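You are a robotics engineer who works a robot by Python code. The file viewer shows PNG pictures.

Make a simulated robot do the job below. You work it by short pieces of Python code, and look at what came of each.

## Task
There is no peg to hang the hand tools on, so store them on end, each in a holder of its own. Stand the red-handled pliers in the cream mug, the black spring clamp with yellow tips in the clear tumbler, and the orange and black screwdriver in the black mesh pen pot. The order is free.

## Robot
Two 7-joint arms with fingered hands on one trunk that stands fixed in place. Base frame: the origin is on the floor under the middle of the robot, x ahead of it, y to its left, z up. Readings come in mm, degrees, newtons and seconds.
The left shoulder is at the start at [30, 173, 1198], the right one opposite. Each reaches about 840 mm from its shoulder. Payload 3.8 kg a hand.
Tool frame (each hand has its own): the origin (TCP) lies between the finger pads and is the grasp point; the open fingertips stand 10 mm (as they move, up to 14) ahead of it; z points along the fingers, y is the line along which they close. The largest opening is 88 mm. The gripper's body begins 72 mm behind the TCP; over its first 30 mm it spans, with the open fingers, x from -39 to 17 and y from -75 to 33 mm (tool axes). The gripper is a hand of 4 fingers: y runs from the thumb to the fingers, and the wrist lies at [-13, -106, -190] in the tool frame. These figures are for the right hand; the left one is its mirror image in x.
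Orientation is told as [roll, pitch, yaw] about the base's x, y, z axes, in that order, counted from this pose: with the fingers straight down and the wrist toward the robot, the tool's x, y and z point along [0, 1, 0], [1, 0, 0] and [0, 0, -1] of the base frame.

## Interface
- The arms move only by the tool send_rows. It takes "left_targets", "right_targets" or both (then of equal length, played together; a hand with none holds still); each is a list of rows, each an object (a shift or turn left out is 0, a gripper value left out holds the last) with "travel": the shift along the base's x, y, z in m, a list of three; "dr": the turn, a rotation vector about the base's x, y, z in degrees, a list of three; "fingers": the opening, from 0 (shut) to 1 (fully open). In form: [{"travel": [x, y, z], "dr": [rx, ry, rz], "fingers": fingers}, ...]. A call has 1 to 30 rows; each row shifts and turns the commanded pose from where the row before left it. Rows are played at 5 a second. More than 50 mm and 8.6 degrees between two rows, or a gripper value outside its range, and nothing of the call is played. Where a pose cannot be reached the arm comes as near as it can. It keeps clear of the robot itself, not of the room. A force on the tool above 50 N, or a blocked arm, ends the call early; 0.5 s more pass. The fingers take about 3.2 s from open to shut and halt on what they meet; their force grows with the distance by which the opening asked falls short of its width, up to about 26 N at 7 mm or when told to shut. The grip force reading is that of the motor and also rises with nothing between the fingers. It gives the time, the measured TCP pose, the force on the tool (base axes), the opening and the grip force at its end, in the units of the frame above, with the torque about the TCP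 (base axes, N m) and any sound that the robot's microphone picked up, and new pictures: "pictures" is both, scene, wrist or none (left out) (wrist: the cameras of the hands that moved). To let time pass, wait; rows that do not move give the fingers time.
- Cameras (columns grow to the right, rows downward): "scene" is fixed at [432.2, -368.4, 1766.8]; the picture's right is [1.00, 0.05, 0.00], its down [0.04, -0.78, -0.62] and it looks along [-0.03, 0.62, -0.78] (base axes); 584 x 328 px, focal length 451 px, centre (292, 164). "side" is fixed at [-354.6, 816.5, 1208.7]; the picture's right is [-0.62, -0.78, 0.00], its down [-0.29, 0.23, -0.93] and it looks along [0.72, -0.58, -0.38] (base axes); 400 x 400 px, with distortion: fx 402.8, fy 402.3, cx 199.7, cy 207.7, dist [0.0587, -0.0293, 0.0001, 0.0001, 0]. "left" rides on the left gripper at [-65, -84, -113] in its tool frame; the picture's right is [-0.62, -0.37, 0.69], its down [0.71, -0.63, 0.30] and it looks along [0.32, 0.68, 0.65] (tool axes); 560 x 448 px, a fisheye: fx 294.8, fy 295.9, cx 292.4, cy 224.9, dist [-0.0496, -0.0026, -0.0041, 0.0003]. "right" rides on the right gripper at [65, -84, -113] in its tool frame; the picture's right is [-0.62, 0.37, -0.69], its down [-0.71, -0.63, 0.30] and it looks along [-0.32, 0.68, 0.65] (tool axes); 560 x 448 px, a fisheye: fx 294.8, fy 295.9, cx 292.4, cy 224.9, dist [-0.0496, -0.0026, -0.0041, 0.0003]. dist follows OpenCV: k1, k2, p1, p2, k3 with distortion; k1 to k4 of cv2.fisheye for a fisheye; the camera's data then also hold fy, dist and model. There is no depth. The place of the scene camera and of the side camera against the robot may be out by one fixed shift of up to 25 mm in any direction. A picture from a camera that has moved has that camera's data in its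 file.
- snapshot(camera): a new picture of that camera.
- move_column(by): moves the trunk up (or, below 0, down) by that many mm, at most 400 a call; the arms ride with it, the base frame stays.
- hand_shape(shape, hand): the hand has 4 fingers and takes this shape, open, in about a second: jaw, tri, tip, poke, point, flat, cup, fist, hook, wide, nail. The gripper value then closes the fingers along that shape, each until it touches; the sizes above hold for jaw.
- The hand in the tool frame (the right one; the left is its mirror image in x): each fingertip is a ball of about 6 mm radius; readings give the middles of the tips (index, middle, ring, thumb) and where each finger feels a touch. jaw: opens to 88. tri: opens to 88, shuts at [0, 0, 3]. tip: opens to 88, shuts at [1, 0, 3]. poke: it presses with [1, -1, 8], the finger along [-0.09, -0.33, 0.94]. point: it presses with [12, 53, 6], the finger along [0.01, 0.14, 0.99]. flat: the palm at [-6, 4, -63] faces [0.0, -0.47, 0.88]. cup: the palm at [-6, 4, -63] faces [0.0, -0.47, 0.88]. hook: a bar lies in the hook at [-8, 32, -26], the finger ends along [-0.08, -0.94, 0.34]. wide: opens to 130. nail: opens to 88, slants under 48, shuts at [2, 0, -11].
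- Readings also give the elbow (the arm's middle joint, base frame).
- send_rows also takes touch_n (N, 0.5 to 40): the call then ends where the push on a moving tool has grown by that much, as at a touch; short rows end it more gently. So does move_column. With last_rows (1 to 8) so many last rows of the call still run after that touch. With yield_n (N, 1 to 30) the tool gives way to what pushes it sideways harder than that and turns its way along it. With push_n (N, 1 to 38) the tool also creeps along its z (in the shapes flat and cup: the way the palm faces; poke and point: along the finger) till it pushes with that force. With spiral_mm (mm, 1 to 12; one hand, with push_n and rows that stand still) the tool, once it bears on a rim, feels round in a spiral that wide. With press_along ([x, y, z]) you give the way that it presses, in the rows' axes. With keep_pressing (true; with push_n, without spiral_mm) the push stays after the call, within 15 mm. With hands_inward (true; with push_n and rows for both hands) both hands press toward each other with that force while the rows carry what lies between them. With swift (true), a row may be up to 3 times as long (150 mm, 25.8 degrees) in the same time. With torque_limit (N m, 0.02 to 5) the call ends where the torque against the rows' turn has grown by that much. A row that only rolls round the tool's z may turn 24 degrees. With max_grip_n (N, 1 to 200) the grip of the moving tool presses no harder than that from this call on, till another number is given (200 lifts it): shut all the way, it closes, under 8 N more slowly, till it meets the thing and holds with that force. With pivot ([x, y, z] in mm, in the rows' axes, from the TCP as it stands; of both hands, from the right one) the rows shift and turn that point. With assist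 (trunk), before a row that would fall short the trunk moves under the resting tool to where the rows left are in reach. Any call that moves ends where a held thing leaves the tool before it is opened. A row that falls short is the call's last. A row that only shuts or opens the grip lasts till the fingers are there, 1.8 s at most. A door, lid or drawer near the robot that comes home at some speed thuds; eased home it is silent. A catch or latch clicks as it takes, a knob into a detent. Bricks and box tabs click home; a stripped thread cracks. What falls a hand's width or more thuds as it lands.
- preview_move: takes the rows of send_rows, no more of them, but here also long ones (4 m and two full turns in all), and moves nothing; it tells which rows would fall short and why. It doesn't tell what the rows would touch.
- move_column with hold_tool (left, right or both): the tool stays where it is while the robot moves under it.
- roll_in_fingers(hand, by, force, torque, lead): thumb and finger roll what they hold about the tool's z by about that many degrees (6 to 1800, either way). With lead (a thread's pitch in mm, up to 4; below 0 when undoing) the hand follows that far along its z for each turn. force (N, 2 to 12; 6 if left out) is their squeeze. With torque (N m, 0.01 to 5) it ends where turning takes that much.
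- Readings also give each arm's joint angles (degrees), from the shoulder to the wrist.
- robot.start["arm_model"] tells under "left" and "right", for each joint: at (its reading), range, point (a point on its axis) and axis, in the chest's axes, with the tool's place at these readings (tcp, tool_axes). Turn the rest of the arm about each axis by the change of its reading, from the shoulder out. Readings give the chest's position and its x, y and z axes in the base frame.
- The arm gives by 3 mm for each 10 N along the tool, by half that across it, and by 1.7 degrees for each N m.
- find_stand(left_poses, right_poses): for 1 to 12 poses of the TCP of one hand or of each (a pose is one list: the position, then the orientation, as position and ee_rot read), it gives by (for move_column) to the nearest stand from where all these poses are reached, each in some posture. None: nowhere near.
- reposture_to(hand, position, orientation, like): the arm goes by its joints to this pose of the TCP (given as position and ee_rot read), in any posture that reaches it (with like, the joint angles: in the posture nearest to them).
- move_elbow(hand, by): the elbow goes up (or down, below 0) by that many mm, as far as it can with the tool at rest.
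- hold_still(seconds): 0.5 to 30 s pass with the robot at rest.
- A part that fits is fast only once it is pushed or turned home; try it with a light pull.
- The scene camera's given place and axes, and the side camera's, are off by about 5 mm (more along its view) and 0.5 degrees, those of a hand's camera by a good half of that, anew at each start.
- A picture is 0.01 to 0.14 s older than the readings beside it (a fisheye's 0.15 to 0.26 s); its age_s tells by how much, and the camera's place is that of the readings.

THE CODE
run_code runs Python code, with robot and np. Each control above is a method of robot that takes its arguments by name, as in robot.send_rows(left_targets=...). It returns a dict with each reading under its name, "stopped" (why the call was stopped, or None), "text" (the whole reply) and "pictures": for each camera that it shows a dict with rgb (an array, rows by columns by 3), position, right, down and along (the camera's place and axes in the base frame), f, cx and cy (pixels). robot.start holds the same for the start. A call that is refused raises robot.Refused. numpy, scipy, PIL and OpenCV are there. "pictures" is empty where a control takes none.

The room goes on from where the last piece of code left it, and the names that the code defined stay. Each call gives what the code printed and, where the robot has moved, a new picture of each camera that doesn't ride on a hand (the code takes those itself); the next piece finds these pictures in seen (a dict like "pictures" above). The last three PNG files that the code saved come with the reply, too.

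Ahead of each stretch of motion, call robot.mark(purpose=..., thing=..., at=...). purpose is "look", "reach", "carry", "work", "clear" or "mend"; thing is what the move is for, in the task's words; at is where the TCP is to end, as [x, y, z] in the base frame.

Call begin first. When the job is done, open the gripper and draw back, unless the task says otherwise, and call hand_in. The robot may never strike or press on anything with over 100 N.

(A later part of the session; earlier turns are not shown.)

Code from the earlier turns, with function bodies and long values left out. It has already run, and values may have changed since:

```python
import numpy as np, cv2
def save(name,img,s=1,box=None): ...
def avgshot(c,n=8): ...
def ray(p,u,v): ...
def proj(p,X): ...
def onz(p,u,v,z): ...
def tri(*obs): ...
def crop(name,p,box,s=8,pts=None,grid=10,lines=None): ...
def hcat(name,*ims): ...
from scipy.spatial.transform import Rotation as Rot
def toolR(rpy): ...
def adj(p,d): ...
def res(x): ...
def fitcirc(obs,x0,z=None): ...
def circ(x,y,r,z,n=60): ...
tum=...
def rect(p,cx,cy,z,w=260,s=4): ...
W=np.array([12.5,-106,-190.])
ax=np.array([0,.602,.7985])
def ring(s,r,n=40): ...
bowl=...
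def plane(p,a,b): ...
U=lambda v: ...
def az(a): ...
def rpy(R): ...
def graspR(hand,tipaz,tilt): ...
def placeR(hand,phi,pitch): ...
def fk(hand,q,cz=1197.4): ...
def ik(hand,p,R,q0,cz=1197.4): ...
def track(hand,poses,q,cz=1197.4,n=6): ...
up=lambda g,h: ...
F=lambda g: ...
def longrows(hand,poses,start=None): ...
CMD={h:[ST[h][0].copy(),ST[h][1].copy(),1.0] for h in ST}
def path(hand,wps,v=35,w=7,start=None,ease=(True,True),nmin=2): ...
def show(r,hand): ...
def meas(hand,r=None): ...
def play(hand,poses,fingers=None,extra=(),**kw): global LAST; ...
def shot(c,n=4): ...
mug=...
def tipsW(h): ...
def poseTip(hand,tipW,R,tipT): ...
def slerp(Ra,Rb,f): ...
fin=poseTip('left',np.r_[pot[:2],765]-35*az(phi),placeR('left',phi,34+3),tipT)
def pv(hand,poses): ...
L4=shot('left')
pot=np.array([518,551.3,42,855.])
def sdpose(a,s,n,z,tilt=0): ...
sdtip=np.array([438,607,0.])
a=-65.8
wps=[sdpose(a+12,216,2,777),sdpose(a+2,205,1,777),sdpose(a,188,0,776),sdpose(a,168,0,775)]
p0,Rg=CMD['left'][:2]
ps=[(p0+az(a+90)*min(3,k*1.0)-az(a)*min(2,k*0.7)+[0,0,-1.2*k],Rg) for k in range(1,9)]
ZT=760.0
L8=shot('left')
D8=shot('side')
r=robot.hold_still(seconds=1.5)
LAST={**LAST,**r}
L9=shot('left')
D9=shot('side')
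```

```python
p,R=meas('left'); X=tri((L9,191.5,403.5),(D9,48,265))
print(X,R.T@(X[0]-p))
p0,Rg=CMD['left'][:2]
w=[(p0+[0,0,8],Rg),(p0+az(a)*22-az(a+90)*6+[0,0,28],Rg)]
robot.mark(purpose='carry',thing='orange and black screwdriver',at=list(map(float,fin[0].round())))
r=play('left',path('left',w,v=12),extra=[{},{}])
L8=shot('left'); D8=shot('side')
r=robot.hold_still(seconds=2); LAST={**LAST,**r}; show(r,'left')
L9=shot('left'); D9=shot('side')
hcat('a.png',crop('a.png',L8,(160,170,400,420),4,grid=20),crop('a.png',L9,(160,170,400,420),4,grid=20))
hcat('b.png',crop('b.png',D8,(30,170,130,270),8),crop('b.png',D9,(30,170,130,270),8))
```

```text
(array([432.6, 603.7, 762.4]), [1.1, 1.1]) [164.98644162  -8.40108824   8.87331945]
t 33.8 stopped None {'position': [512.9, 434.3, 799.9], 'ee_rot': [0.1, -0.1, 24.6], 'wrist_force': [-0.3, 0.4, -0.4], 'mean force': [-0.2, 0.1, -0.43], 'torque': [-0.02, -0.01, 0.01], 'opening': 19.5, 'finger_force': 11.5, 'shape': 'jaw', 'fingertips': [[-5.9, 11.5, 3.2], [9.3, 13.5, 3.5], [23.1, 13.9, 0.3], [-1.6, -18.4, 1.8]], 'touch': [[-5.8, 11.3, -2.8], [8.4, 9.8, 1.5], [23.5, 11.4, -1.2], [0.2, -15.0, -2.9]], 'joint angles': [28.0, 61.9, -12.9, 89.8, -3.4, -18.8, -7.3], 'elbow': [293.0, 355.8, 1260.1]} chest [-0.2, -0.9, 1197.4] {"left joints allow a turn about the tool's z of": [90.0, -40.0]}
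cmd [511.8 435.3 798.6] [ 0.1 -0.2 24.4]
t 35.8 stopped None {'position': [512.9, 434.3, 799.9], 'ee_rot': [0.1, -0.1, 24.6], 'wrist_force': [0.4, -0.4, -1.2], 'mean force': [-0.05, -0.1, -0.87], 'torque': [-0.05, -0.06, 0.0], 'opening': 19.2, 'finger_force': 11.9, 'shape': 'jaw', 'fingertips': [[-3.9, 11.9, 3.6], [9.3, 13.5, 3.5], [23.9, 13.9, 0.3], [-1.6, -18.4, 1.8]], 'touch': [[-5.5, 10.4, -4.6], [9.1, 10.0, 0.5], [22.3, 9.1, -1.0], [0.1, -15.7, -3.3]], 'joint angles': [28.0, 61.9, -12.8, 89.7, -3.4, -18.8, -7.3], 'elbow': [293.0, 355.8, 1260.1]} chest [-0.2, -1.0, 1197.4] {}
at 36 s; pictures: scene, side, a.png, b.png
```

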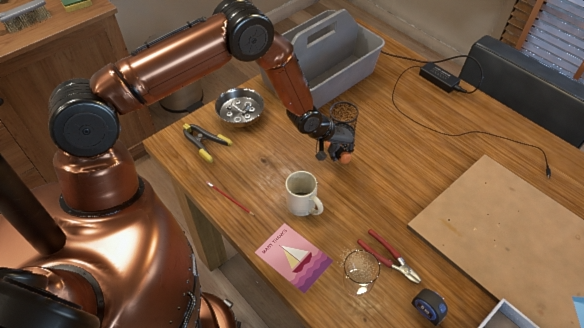

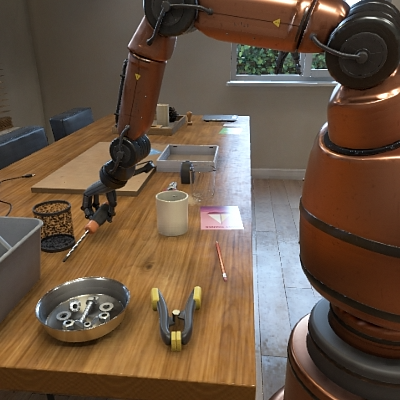

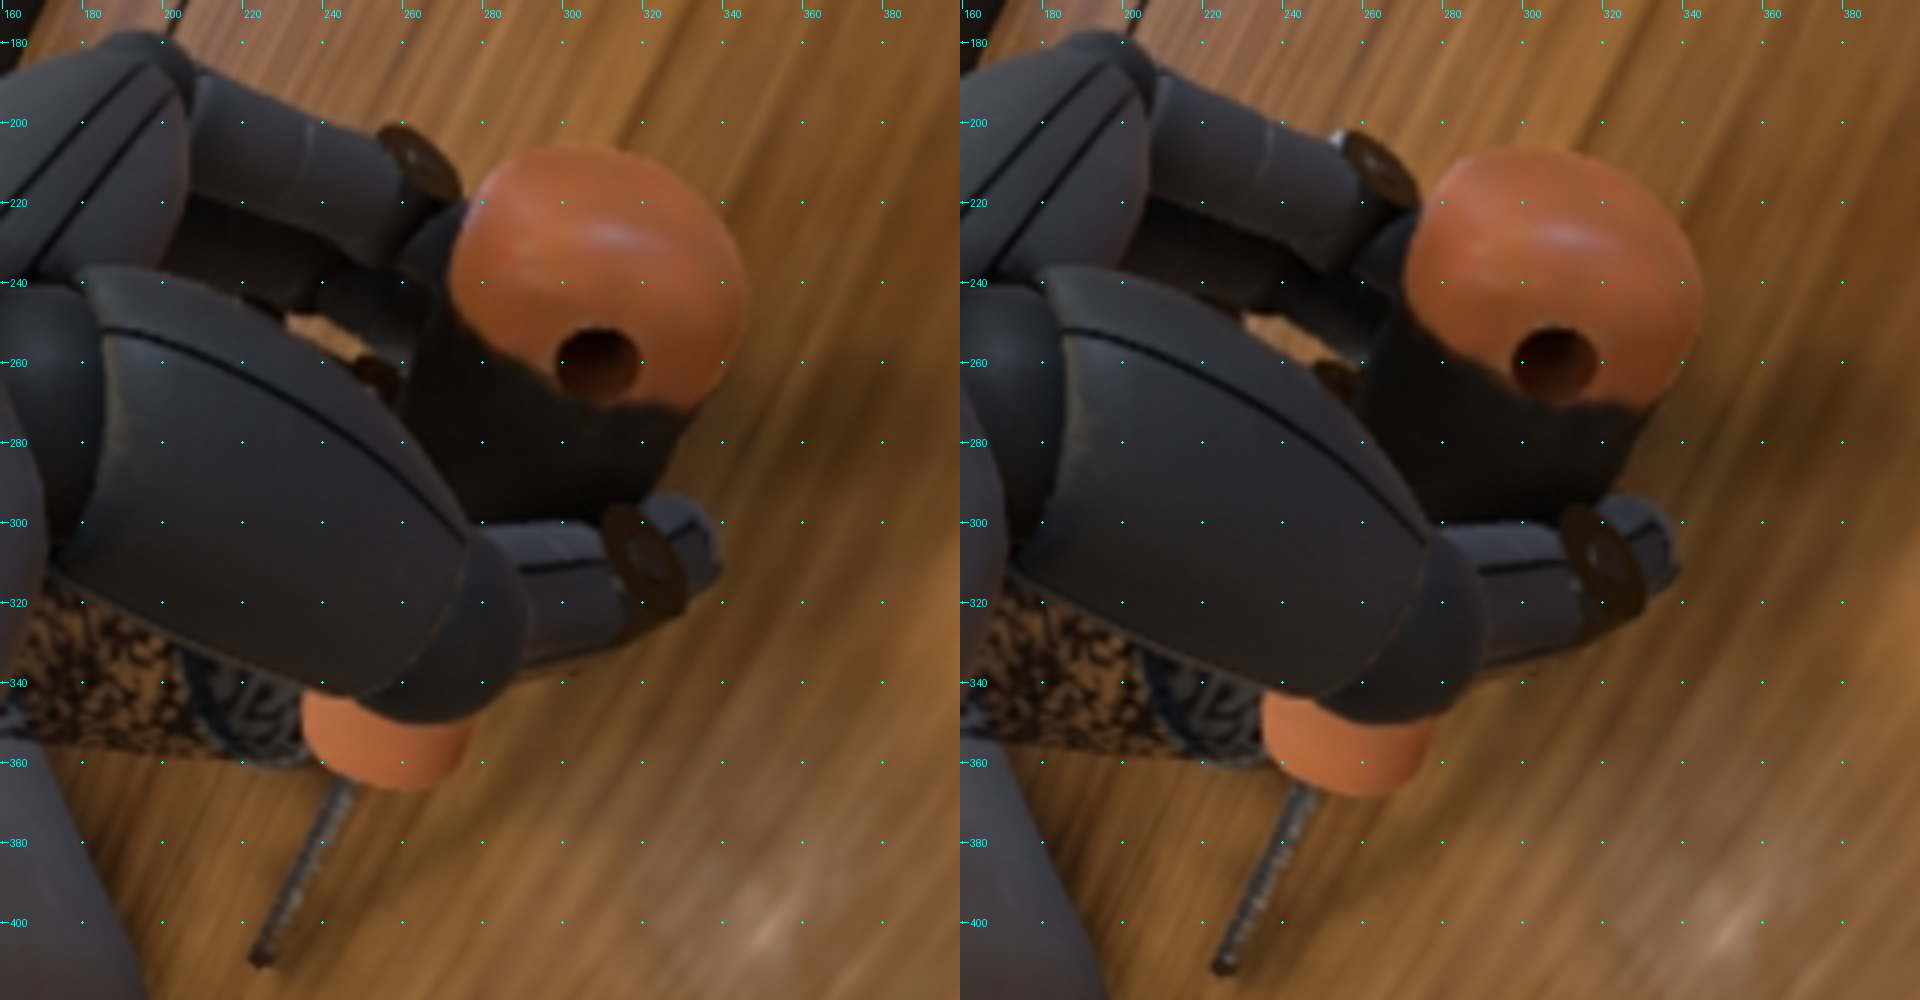

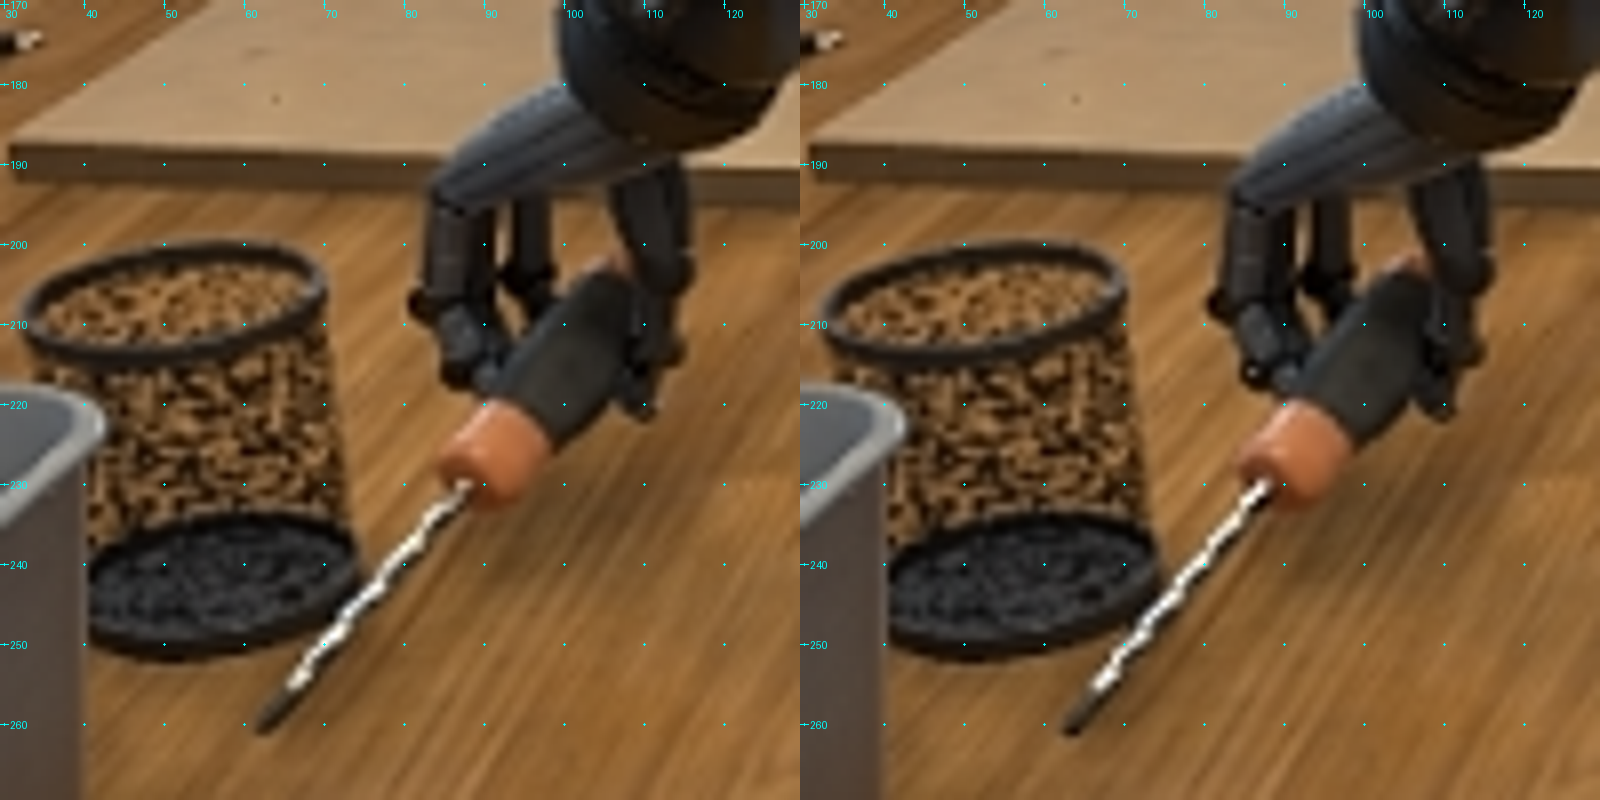

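```python
p,R=meas('left'); X=tri((L9,225.5,411),(D9,63,261.3)); print(X,R.T@(X[0]-p))
X2=tri((L9,253,345),(D9,88,229.5)); print(X2,R.T@(X2[0]-p))
S9=shot('scene')
crop('a.png',S9,(310,130,370,180),16)
print(onz(L9,225.5,411,762.5),onz(D9,63,261.3,762.5))
```

```text
(array([430.3, 573.1, 761.8]), [1.9, 1.9]) [160.52007665 -17.38959927  38.34992608]
(array([484.3, 488. , 793. ]), [2.0, 2.0]) [60.71948559 -3.66191138  6.99960536]
[431.15931776 574.99655075 762.5       ] [425.69122346 573.26881719 762.5       ]
at 36 s; pictures: a.png
```

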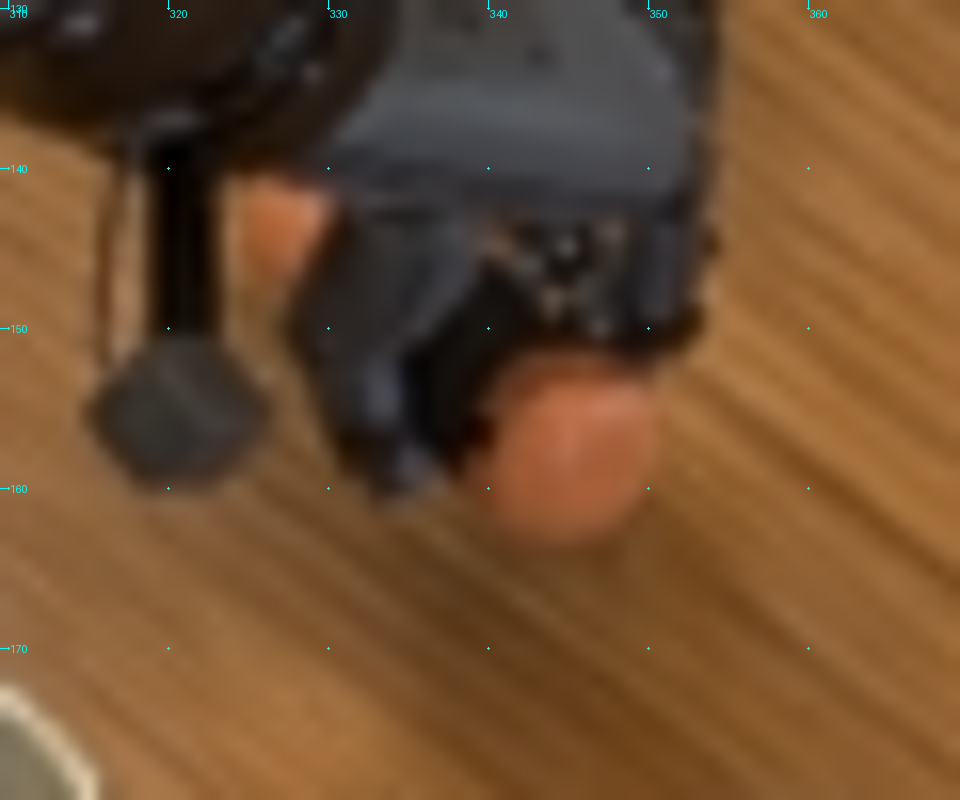

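```python
def Cmat(hand,dT):
    e=np.array([1.,0,0])*(1 if hand=='left' else -1); dT=U(dT); c=np.cross(e,dT)
    return Rot.from_rotvec(U(c)*np.arccos(e@dT)).as_matrix() if np.linalg.norm(c)>1e-9 else np.eye(3)
tipT=np.array([160.8,-16.5,37.7]); C=Cmat('left',tipT-[0,-1.5,-10])
p0,Rg=CMD['left'][:2]; t0=p0+Rg@tipT; print(t0, Rg@C)
R1=placeR('left',-25,6)@C.T
t1=np.array([455,478,t0[2]+1.0]); ps=[]; n=18
sp=np.minimum(np.minimum((np.arange(n)+1)/3,(n-np.arange(n))/3),1); fs=np.cumsum(sp)/sp.sum()
for f in fs:
    Rk=slerp(Rg,R1,f); tk=t0+(t1-t0)*f**1.4+[0,0,12*max(0,(f-.7)/.3)**1.5]
    ps.append(poseTip('left',tk,Rk,tipT))
def spheres(hand,op=30):
    s=1 if hand=='left' else -1; h=op/2+6; o=[]
    for xt,xb in((-5,-9),(9,10),(23,29)):
        for A,B,r in(((xt,h,3),(xb,22+h*.65,-24),8),((xb,22+h*.65,-24),(xb,30,-58),9.5),((xb*.8+2,30,-58),(xb*.6+5,-45,-105),14)):
            o+=[(*q,r) for q in np.linspace(A,B,5)]
    o+=[(*q,8) for q in np.linspace((0,-h,2),(0,-22-h*.35,-42),4)]+[(*q,13) for q in np.linspace((0,-22-h*.35,-42),(0,-15,-72),3)]
    o+=[(*q,3) for k in(70,82,95) for q in ring(k,29,16)]+[(*(W+ax*50),36),(*W,60),(-68,-91,-120,21)]
    o=np.array(o,float); o[:,0]*=s; return o
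def dcyl(Pts,c):
    dr=np.hypot(Pts[:,0]-c[0],Pts[:,1]-c[1])-c[2]; dz=Pts[:,2]-c[3]
    return np.where((dr>0)&(dz>0),np.hypot(dr,dz),np.maximum(dr,dz))
def dcaddy(Pts):
    q=Pts[:,:2]-[410,593]; u=q@az(45.5)[:2]; v=q@az(135.5)[:2]
    def box(u0,u1,v0,v1,z):
        d=np.c_[np.maximum(u0-u,u-u1),np.maximum(v0-v,v-v1),Pts[:,2]-z]; return np.linalg.norm(np.maximum(d,0),axis=1)+np.minimum(d.max(1),0)
    return np.minimum(box(0,360,0,250,880),box(0,360,110,140,980))
OBST={'pot':pot,'mug':mug,'tum':tum,'bowl':bowl,'tape':[707,28,45,830],'mugh':[432,243,18,845]}
def clear(hand,poses,op=30):
    sp=spheres(hand,op); out={}
    for p,R in poses:
        Pts=np.array(p)+sp[:,:3]@R.T
        for k,c in OBST.items(): out[k]=min(out.get(k,1e9),(dcyl(Pts,c)-sp[:,3]).min())
        out['caddy']=min(out.get('caddy',1e9),(dcaddy(Pts)-sp[:,3]).min()); out['table']=min(out.get('table',1e9),(Pts[:,2]-sp[:,3]).min()-ZT)
    return {k:round(float(v)) for k,v in out.items()}
for p,R in ps: print(p.round(0),(p+R@tipT).round(0),round(np.degrees(np.arccos(-(R@C)[2,0]))))
print(clear('left',ps))
r=pv('left',ps+[poseTip('left',[490,560,880],R1,tipT),poseTip('left',[487,566,765],R1,tipT),poseTip('left',[487,566,765],placeR('left',-25,35)@C.T,tipT)])
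```

```text
[430.48407565 575.00922802 761.12333844] [[-0.47490031  0.87021535  0.13112945]
 [ 0.83366633  0.49258422 -0.2497223 ]
 [-0.28190448 -0.00927499 -0.95939764]]
[513. 436. 802.] [431. 575. 761.] 72
[515. 438. 810.] [431. 573. 761.] 70
[517. 441. 821.] [432. 570. 761.] 65
[519. 443. 833.] [433. 566. 761.] 61
[520. 445. 843.] [434. 561. 761.] 57
[520. 447. 854.] [435. 556. 761.] 53
[520. 450. 864.] [437. 550. 761.] 49
[519. 452. 873.] [438. 545. 761.] 44
[517. 454. 882.] [440. 538. 762.] 40
[514. 457. 890.] [441. 532. 762.] 36
[511. 459. 898.] [443. 525. 762.] 32
[507. 461. 905.] [445. 518. 762.] 27
[503. 463. 912.] [447. 510. 763.] 23
[498. 465. 919.] [449. 502. 765.] 19
[492. 466. 925.] [451. 495. 767.] 14
[486. 467. 932.] [453. 486. 770.] 10
[482. 468. 936.] [454. 481. 773.] 7
[480. 468. 938.] [455. 478. 774.] 6
{'pot': 10, 'mug': 50, 'tum': 221, 'bowl': 156, 'tape': 344, 'mugh': 91, 'caddy': 82, 'table': 31}
every row is in reach
left fingertips at the last pose, as now bent (base frame): [[591.0, 530.0, 897.0], [582.0, 537.0, 888.0], [571.0, 545.0, 881.0], [573.0, 506.0, 893.0]]
at 36 s; pictures: scene, side
```

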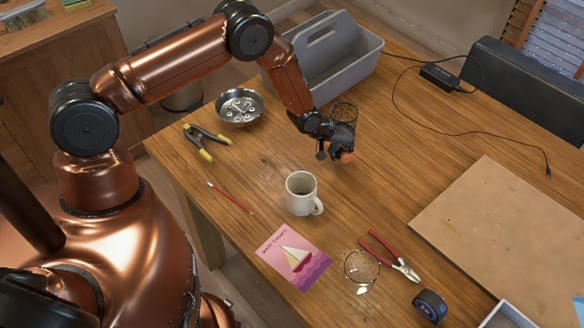

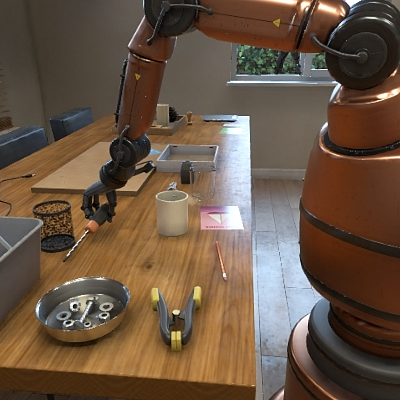

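```python
t1=np.array([450,478,t0[2]+1.0]); ps=[]
for f in fs:
    Rk=slerp(Rg,R1,f); tk=t0+(t1-t0)*(1-(1-f)**1.2)+[0,0,12*max(0,(f-.7)/.3)**1.5]
    ps.append(poseTip('left',tk,Rk,tipT))
cl=clear('left',ps); print(cl)
if cl['pot']>15 and cl['mug']>25:
    robot.mark(purpose='carry',thing='orange and black screwdriver',at=[575,520,896])
    r=play('left',ps,extra=[{},{}])
    L10=shot('left'); D10=shot('side'); S10=shot('scene')
    p,R=meas('left'); ln=[np.linspace(p+R@tipT,p+R@(tipT-205*C[:,0]),10),circ(*pot),circ(pot[0],pot[1],41,ZT)]
    crop('a.png',L10,(80,150,420,448),4,grid=20,lines=ln)
    hcat('b.png',crop('b.png',D10,(20,120,150,260),7,lines=ln),crop('b.png',S10,(280,60,380,180),8,lines=ln))
```

```text
{'pot': 24, 'mug': 50, 'tum': 219, 'bowl': 156, 'tape': 343, 'mugh': 89, 'caddy': 80, 'table': 31}
t 40.2 stopped None {'position': [474.6, 466.9, 939.8], 'ee_rot': [-67.6, -5.1, 63.5], 'wrist_force': [0.9, 0.0, -1.7], 'mean force': [-0.05, -0.2, -0.72], 'torque': [-0.03, -0.01, 0.01], 'opening': 18.1, 'finger_force': 11.8, 'shape': 'jaw', 'fingertips': [[-5.0, 10.6, 3.3], [8.1, 12.0, 3.1], [22.9, 13.6, -0.5], [0.0, -17.9, 2.5]], 'touch': [[-5.6, 11.1, -3.5], [9.7, 9.6, 0.7], [23.2, 10.3, -0.9], [0.6, -15.9, -3.7]], 'joint angles': [83.0, 59.7, 35.7, 109.6, -44.6, -48.6, 41.1], 'elbow': [88.1, 490.6, 1229.4]} chest [-0.3, -0.9, 1197.4] {"left joints allow a turn about the tool's z of": [320.0, -220.0]}
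cmd [475.  468.1 937.9] [-67.5  -5.   63.7]
at 40 s; pictures: scene, side, a.png, b.png
```

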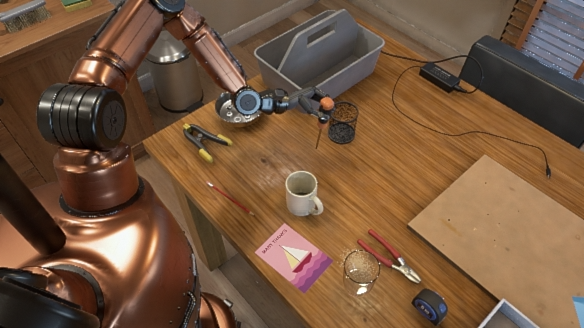

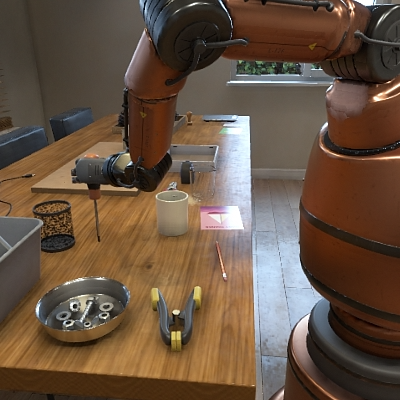

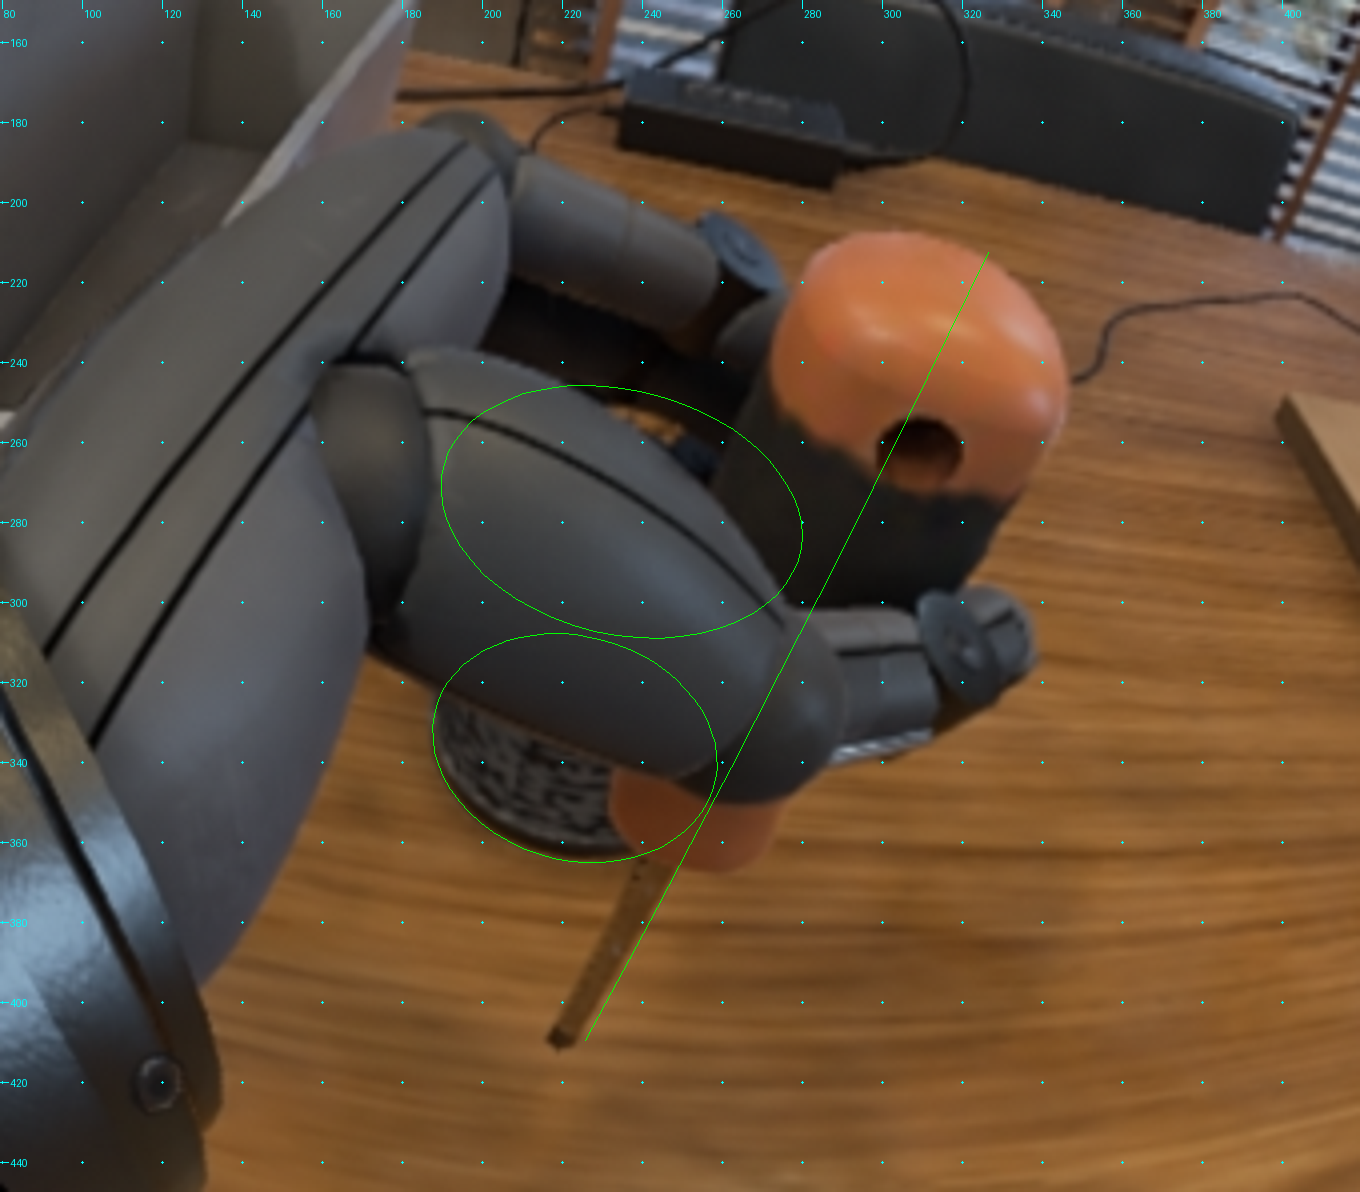

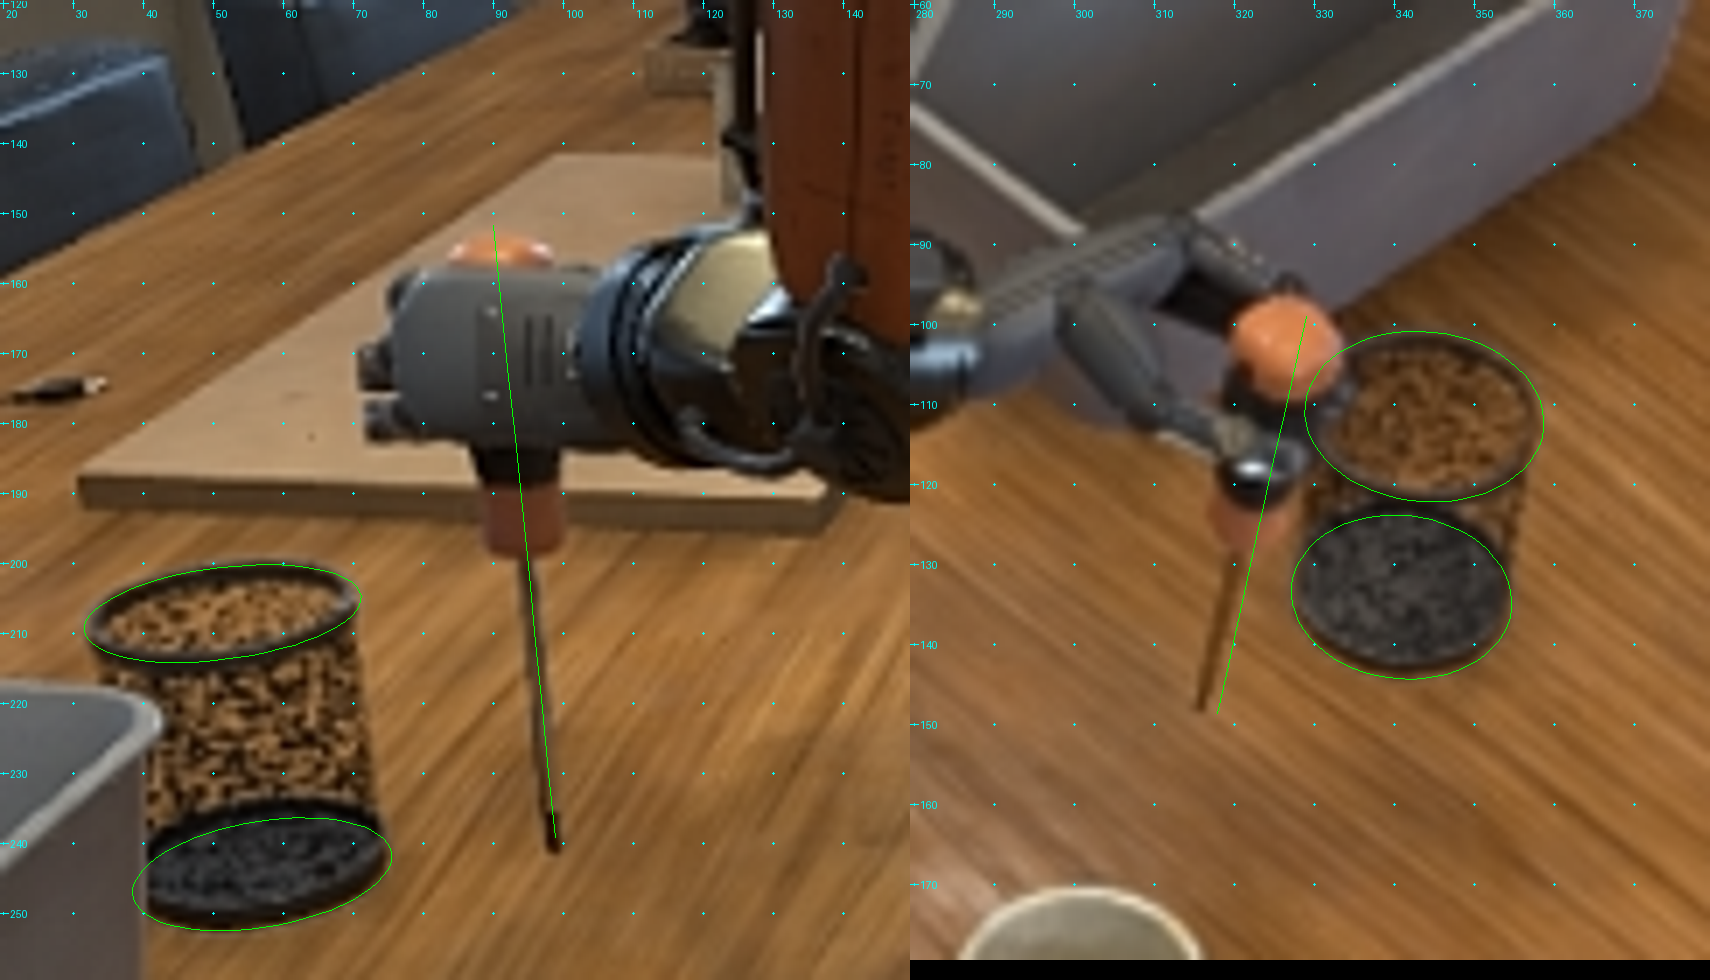

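```python
p,R=meas('left')
X=tri((L10,219,411),(D10,98.7,241.3),(S10,315.7,148.5)); tipT=R.T@(X[0]-p); print(X,tipT)
B=tri((L10,309,244),(S10,326.3,103),(D10,91.3,160)); bT=R.T@(B[0]-p); print(B,bT,np.linalg.norm(B[0]-X[0]))
fitcirc([(L4,[(232,333),(262,359),(306.5,322),(295,347)]),(S10,[(329,112),(358,112),(343,101),(343,122.3)]),(D10,[(32,209),(70.5,205)])],pot)
fitcirc([(L4,[(283,385.5),(314.5,358),(257,368)]),(L10,[(226,363),(200,354)]),(S10,[(327.5,133),(354.3,134),(341,143.3)]),(D10,[(74.7,241),(52,251.5)])],pot,z=ZT+1)
C=Cmat('left',tipT-bT); phi=-25
Rv=placeR('left',phi,7)@C.T; Rv2=placeR('left',phi,14)@C.T
pc=np.array([518.5,552,0])
T=lambda s,z:pc+az(phi)*s+[0,0,z]
wps=[poseTip('left',[448,490,850],Rv,tipT),poseTip('left',[472,525,884],Rv,tipT),poseTip('left',T(-12,872),Rv,tipT),poseTip('left',T(-18,820),Rv,tipT),poseTip('left',T(-26,778),Rv2,tipT)]
ps=path('left',wps,v=18,w=4)
for q,Rq in ps: print(q.round(0),(q+Rq@tipT).round(0),dcyl((q+Rq@tipT)[None],pot).round())
print(clear('left',ps+[poseTip('left',T(-35,764),placeR('left',phi,36)@C.T,tipT)])); r=pv('left',ps)
```

```text
(array([444.4, 480. , 773.3]), [0.5, 0.3, 0.8]) [165.71016042 -16.54550004  32.74582663]
(array([463.5, 468.9, 963.8]), [1.2, 0.9, 1.2]) [-18.23567911  -1.01694206 -19.22591574] 191.77661484133046
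[517.7 551.9  41.2 854.1] [-0.2 -0.8  0.5 -0.5  0.3 -0.8  0.8  1.1 -0.2 -0.1]
[518.1 551.7  39.4] [-0.4  0.3  0.1 -0.2  0.7  0.8  0.3 -1.1  0.5 -1.1]
[475. 468. 944.] [444. 481. 777.] [60.]
[475. 469. 955.] [444. 481. 789.] [60.]
[476. 470. 972.] [444. 482. 805.] [59.]
[477. 472. 989.] [445. 484. 822.] [57.]
[ 479.  475. 1005.] [447. 487. 839.] [54.]
[ 481.  480. 1021.] [449. 492. 855.] [49.]
[ 487.  489. 1034.] [455. 501. 868.] [41.]
[ 494.  500. 1045.] [462. 512. 879.] [35.]
[ 504.  513. 1050.] [472. 525. 884.] [31.]
[ 516.  524. 1049.] [484. 536. 883.] [28.]
[ 529.  535. 1046.] [497. 547. 879.] [24.]
[ 540.  545. 1038.] [508. 557. 872.] [17.]
[ 538.  547. 1022.] [506. 559. 855.] [0.]
[ 536.  547. 1005.] [503. 559. 839.] [-16.]
[534. 548. 988.] [502. 560. 822.] [-24.]
[536. 547. 971.] [501. 560. 805.] [-23.]
[539. 545. 955.] [498. 562. 791.] [-20.]
[543. 544. 944.] [496. 563. 782.] [-17.]
[545. 543. 939.] [495. 563. 778.] [-16.]
{'pot': 25, 'mug': 142, 'tum': 338, 'bowl': 161, 'tape': 433, 'mugh': 205, 'caddy': 79, 'table': 110}
every row is in reach
left fingertips at the last pose, as now bent (base frame): [[554.0, 549.0, 942.0], [549.0, 553.0, 930.0], [541.0, 560.0, 920.0], [538.0, 525.0, 936.0]]
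at 40 s; pictures: scene, side
```

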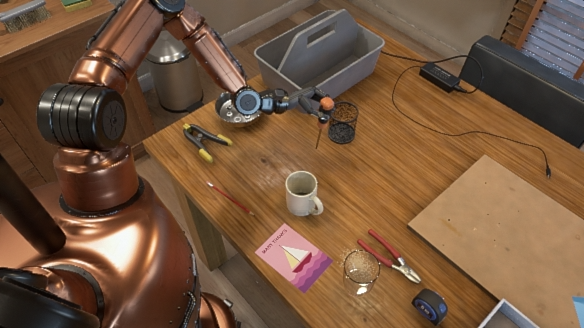

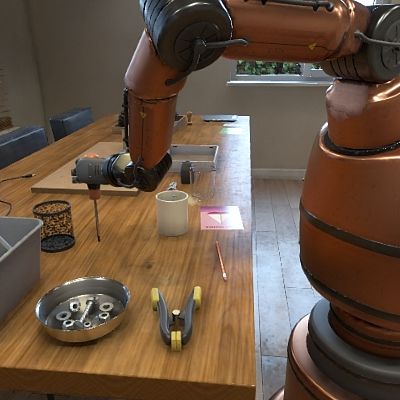

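```python
pot=np.array([518,551.8,41.2,855.]); pc=np.array([518,551.8,0])
robot.mark(purpose='carry',thing='orange and black screwdriver',at=[583,520,893])
r=play('left',ps,extra=[{},{}])
def look_sd():
    global Lx,Dx,Sx
    Lx=shot('left'); Dx=shot('side'); Sx=shot('scene')
    p,R=meas('left'); ln=[np.linspace(p+R@tipT,p+R@(tipT-205*C[:,0]),10),circ(*pot),circ(pot[0],pot[1],39.5,ZT)]
    print('tip',(p+R@tipT).round(1),'s',(p+R@tipT-pc)@az(phi),'lean',np.degrees(np.arccos(-(R@C)[2,0])))
    crop('a.png',Lx,(140,180,400,448),5,grid=20,lines=ln)
    hcat('b.png',crop('b.png',Dx,(10,140,110,260),8,lines=ln),crop('b.png',Sx,(305,65,395,155),10,lines=ln))
look_sd()
```

```text
t 44.5 stopped None {'position': [545.5, 542.4, 939.4], 'ee_rot': [-59.9, -4.5, 63.0], 'wrist_force': [-0.1, 0.6, -1.4], 'mean force': [0.02, 0.05, -0.86], 'torque': [0.0, -0.02, 0.03], 'opening': 17.6, 'finger_force': 11.8, 'shape': 'jaw', 'fingertips': [[-5.0, 10.6, 3.3], [10.2, 11.8, 3.1], [22.1, 13.9, -0.5], [0.0, -17.9, 2.5]], 'touch': [[-5.3, 11.2, -4.6], [9.3, 8.7, 1.0], [22.1, 10.2, -2.1], [0.4, -16.0, -4.1]], 'joint angles': [74.1, 61.2, 36.0, 86.5, -43.9, -28.5, 46.9], 'elbow': [131.6, 478.8, 1224.6]} chest [-0.2, -0.9, 1197.4] {"left joints allow a turn about the tool's z of": [80.0, -120.0]}
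cmd [545.1 542.6 938.8] [-60.2  -4.4  63.2]
tip [494.9 563.7 778.8] s -25.98400703870072 lean 14.27789077256001
at 45 s; pictures: scene, side, a.png, b.png
```

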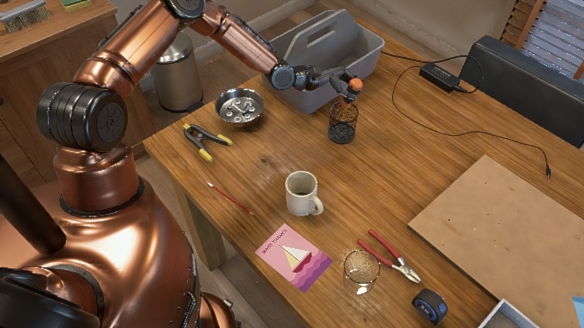

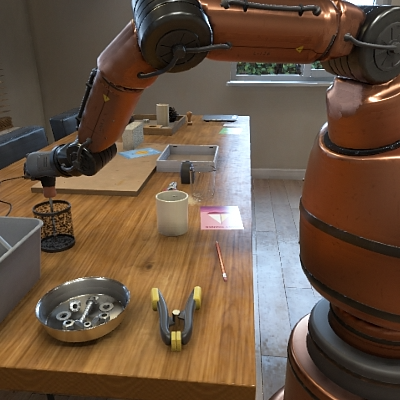

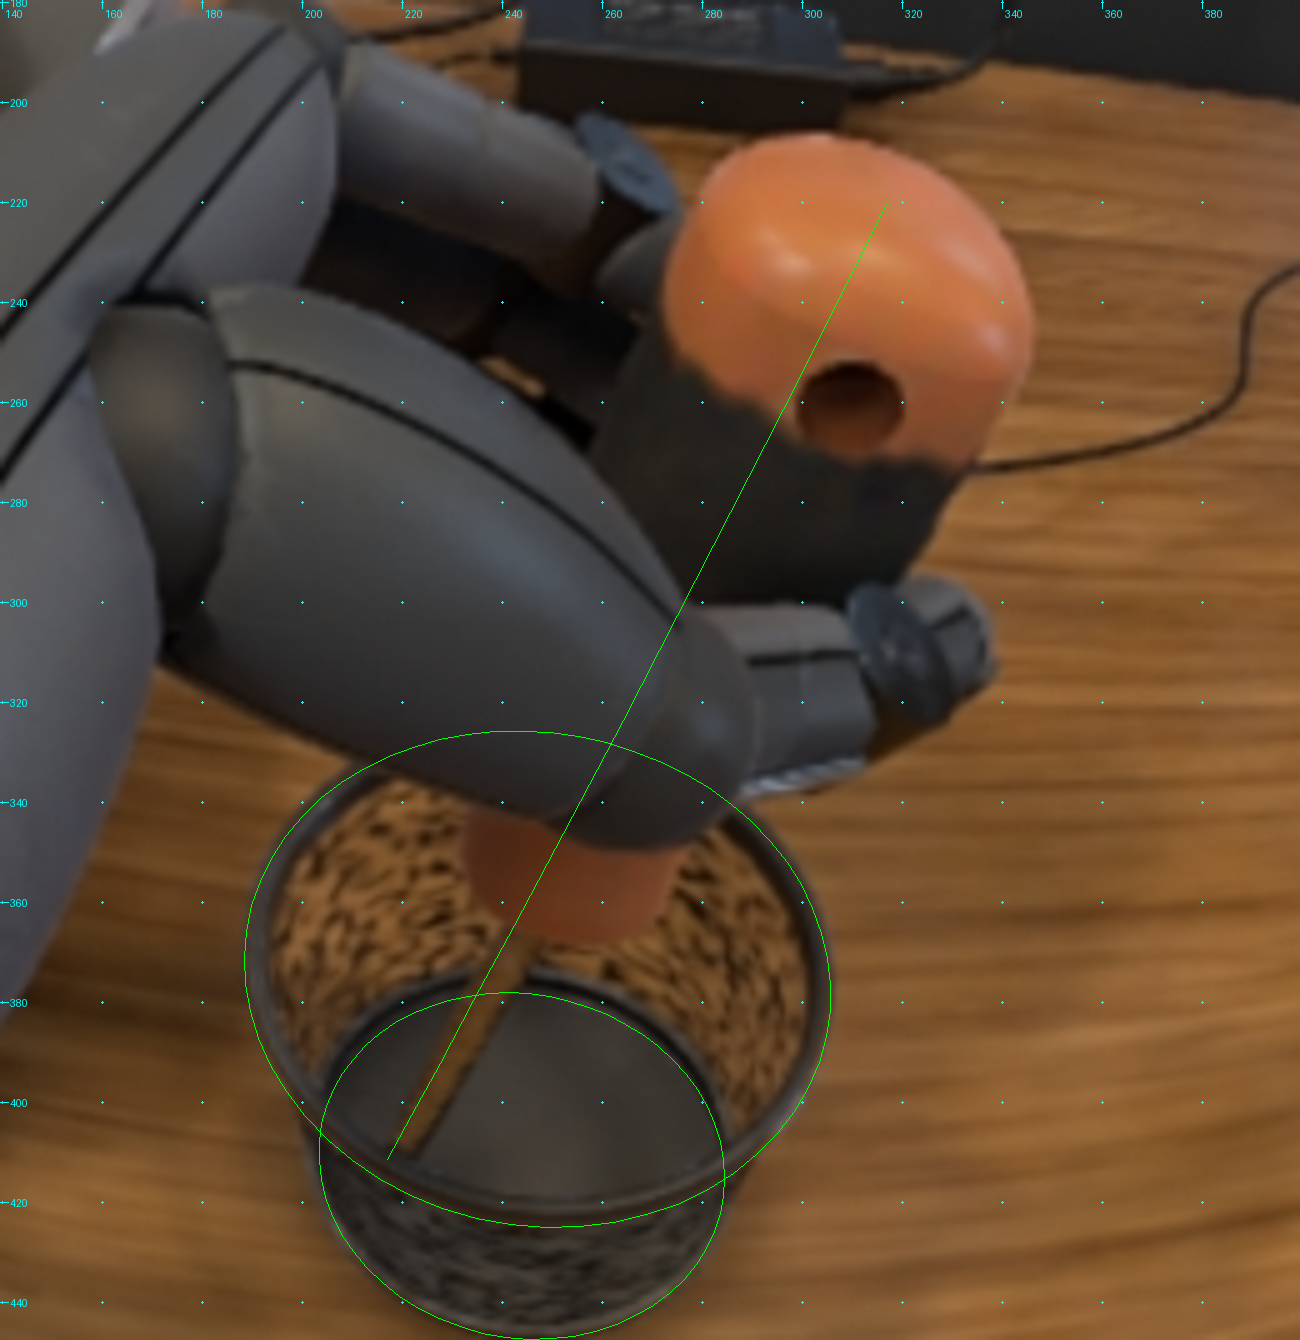

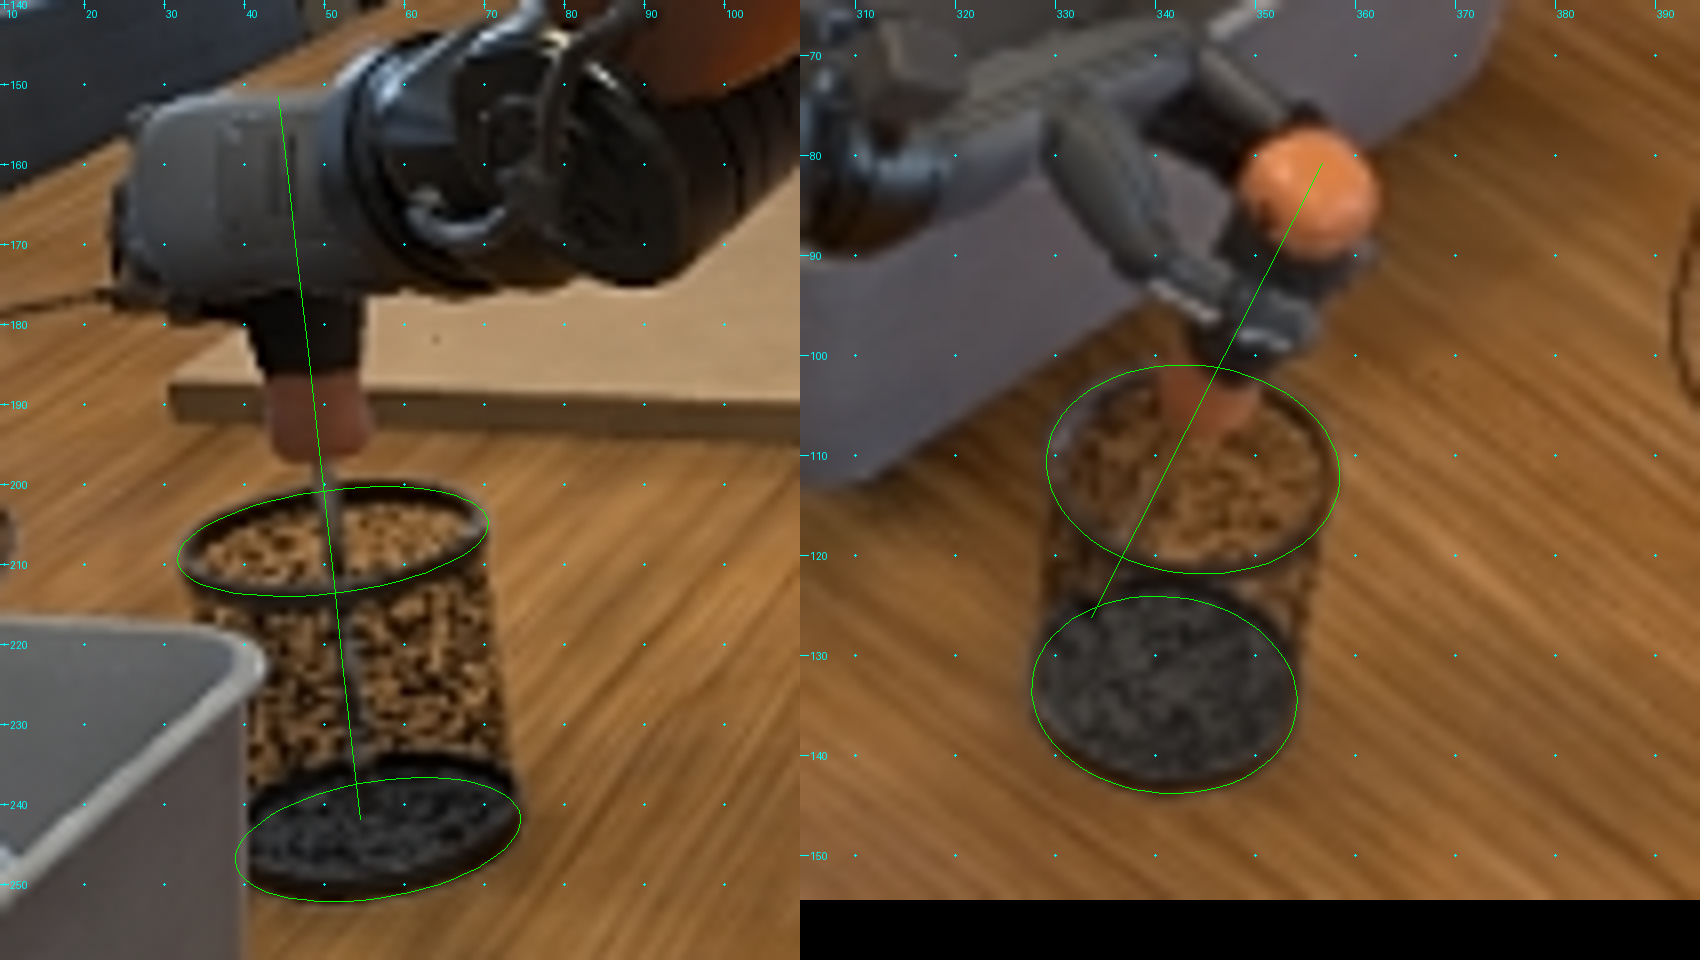

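```python
tipT=tipT+[0,-0.8,1.0]; bT=bT+[0,-0.5,1.0]; C=Cmat('left',tipT-bT)
wps=[poseTip('left',T(-34,766.5),placeR('left',phi,20)@C.T,tipT),poseTip('left',T(-35.5,764.5),placeR('left',phi,30.5)@C.T,tipT)]
ps=path('left',wps,v=6,w=2); print(len(ps),clear('left',ps,55))
robot.mark(purpose='carry',thing='orange and black screwdriver',at=list(map(float,wps[-1][0].round())))
r=play('left',ps,extra=[{},{},{}],touch_n=4)
look_sd()
```

```text
11 {'pot': 31, 'mug': 172, 'tum': 361, 'bowl': 172, 'tape': 445, 'mugh': 237, 'caddy': 76, 'table': 120}
t 47.6 stopped None {'position': [575.6, 526.8, 905.2], 'ee_rot': [-43.5, -3.9, 61.6], 'wrist_force': [-0.3, -0.1, -0.5], 'mean force': [-0.1, 0.05, -0.78], 'torque': [-0.05, -0.03, 0.0], 'opening': 17.8, 'finger_force': 12.0, 'shape': 'jaw', 'fingertips': [[-5.0, 10.6, 3.3], [9.5, 11.4, 2.6], [23.5, 13.8, -0.8], [0.0, -17.9, 2.5]], 'touch': [[-4.9, 9.7, -4.1], [9.2, 9.0, 1.0], [21.8, 10.6, -2.4], [0.6, -15.9, -4.9]], 'joint angles': [55.5, 58.2, 17.8, 81.5, -19.6, -22.6, 32.2], 'elbow': [205.0, 439.4, 1252.7]} chest [-0.2, -0.9, 1197.4] {"left joints allow a turn about the tool's z of": [80.0, -100.0]}
cmd [575.  528.8 904.1] [-43.7  -3.7  62. ]
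tip [486.5 566.  765.8] s -34.500794450787176 lean 30.6447486948813
at 48 s; pictures: scene, side, a.png, b.png
```

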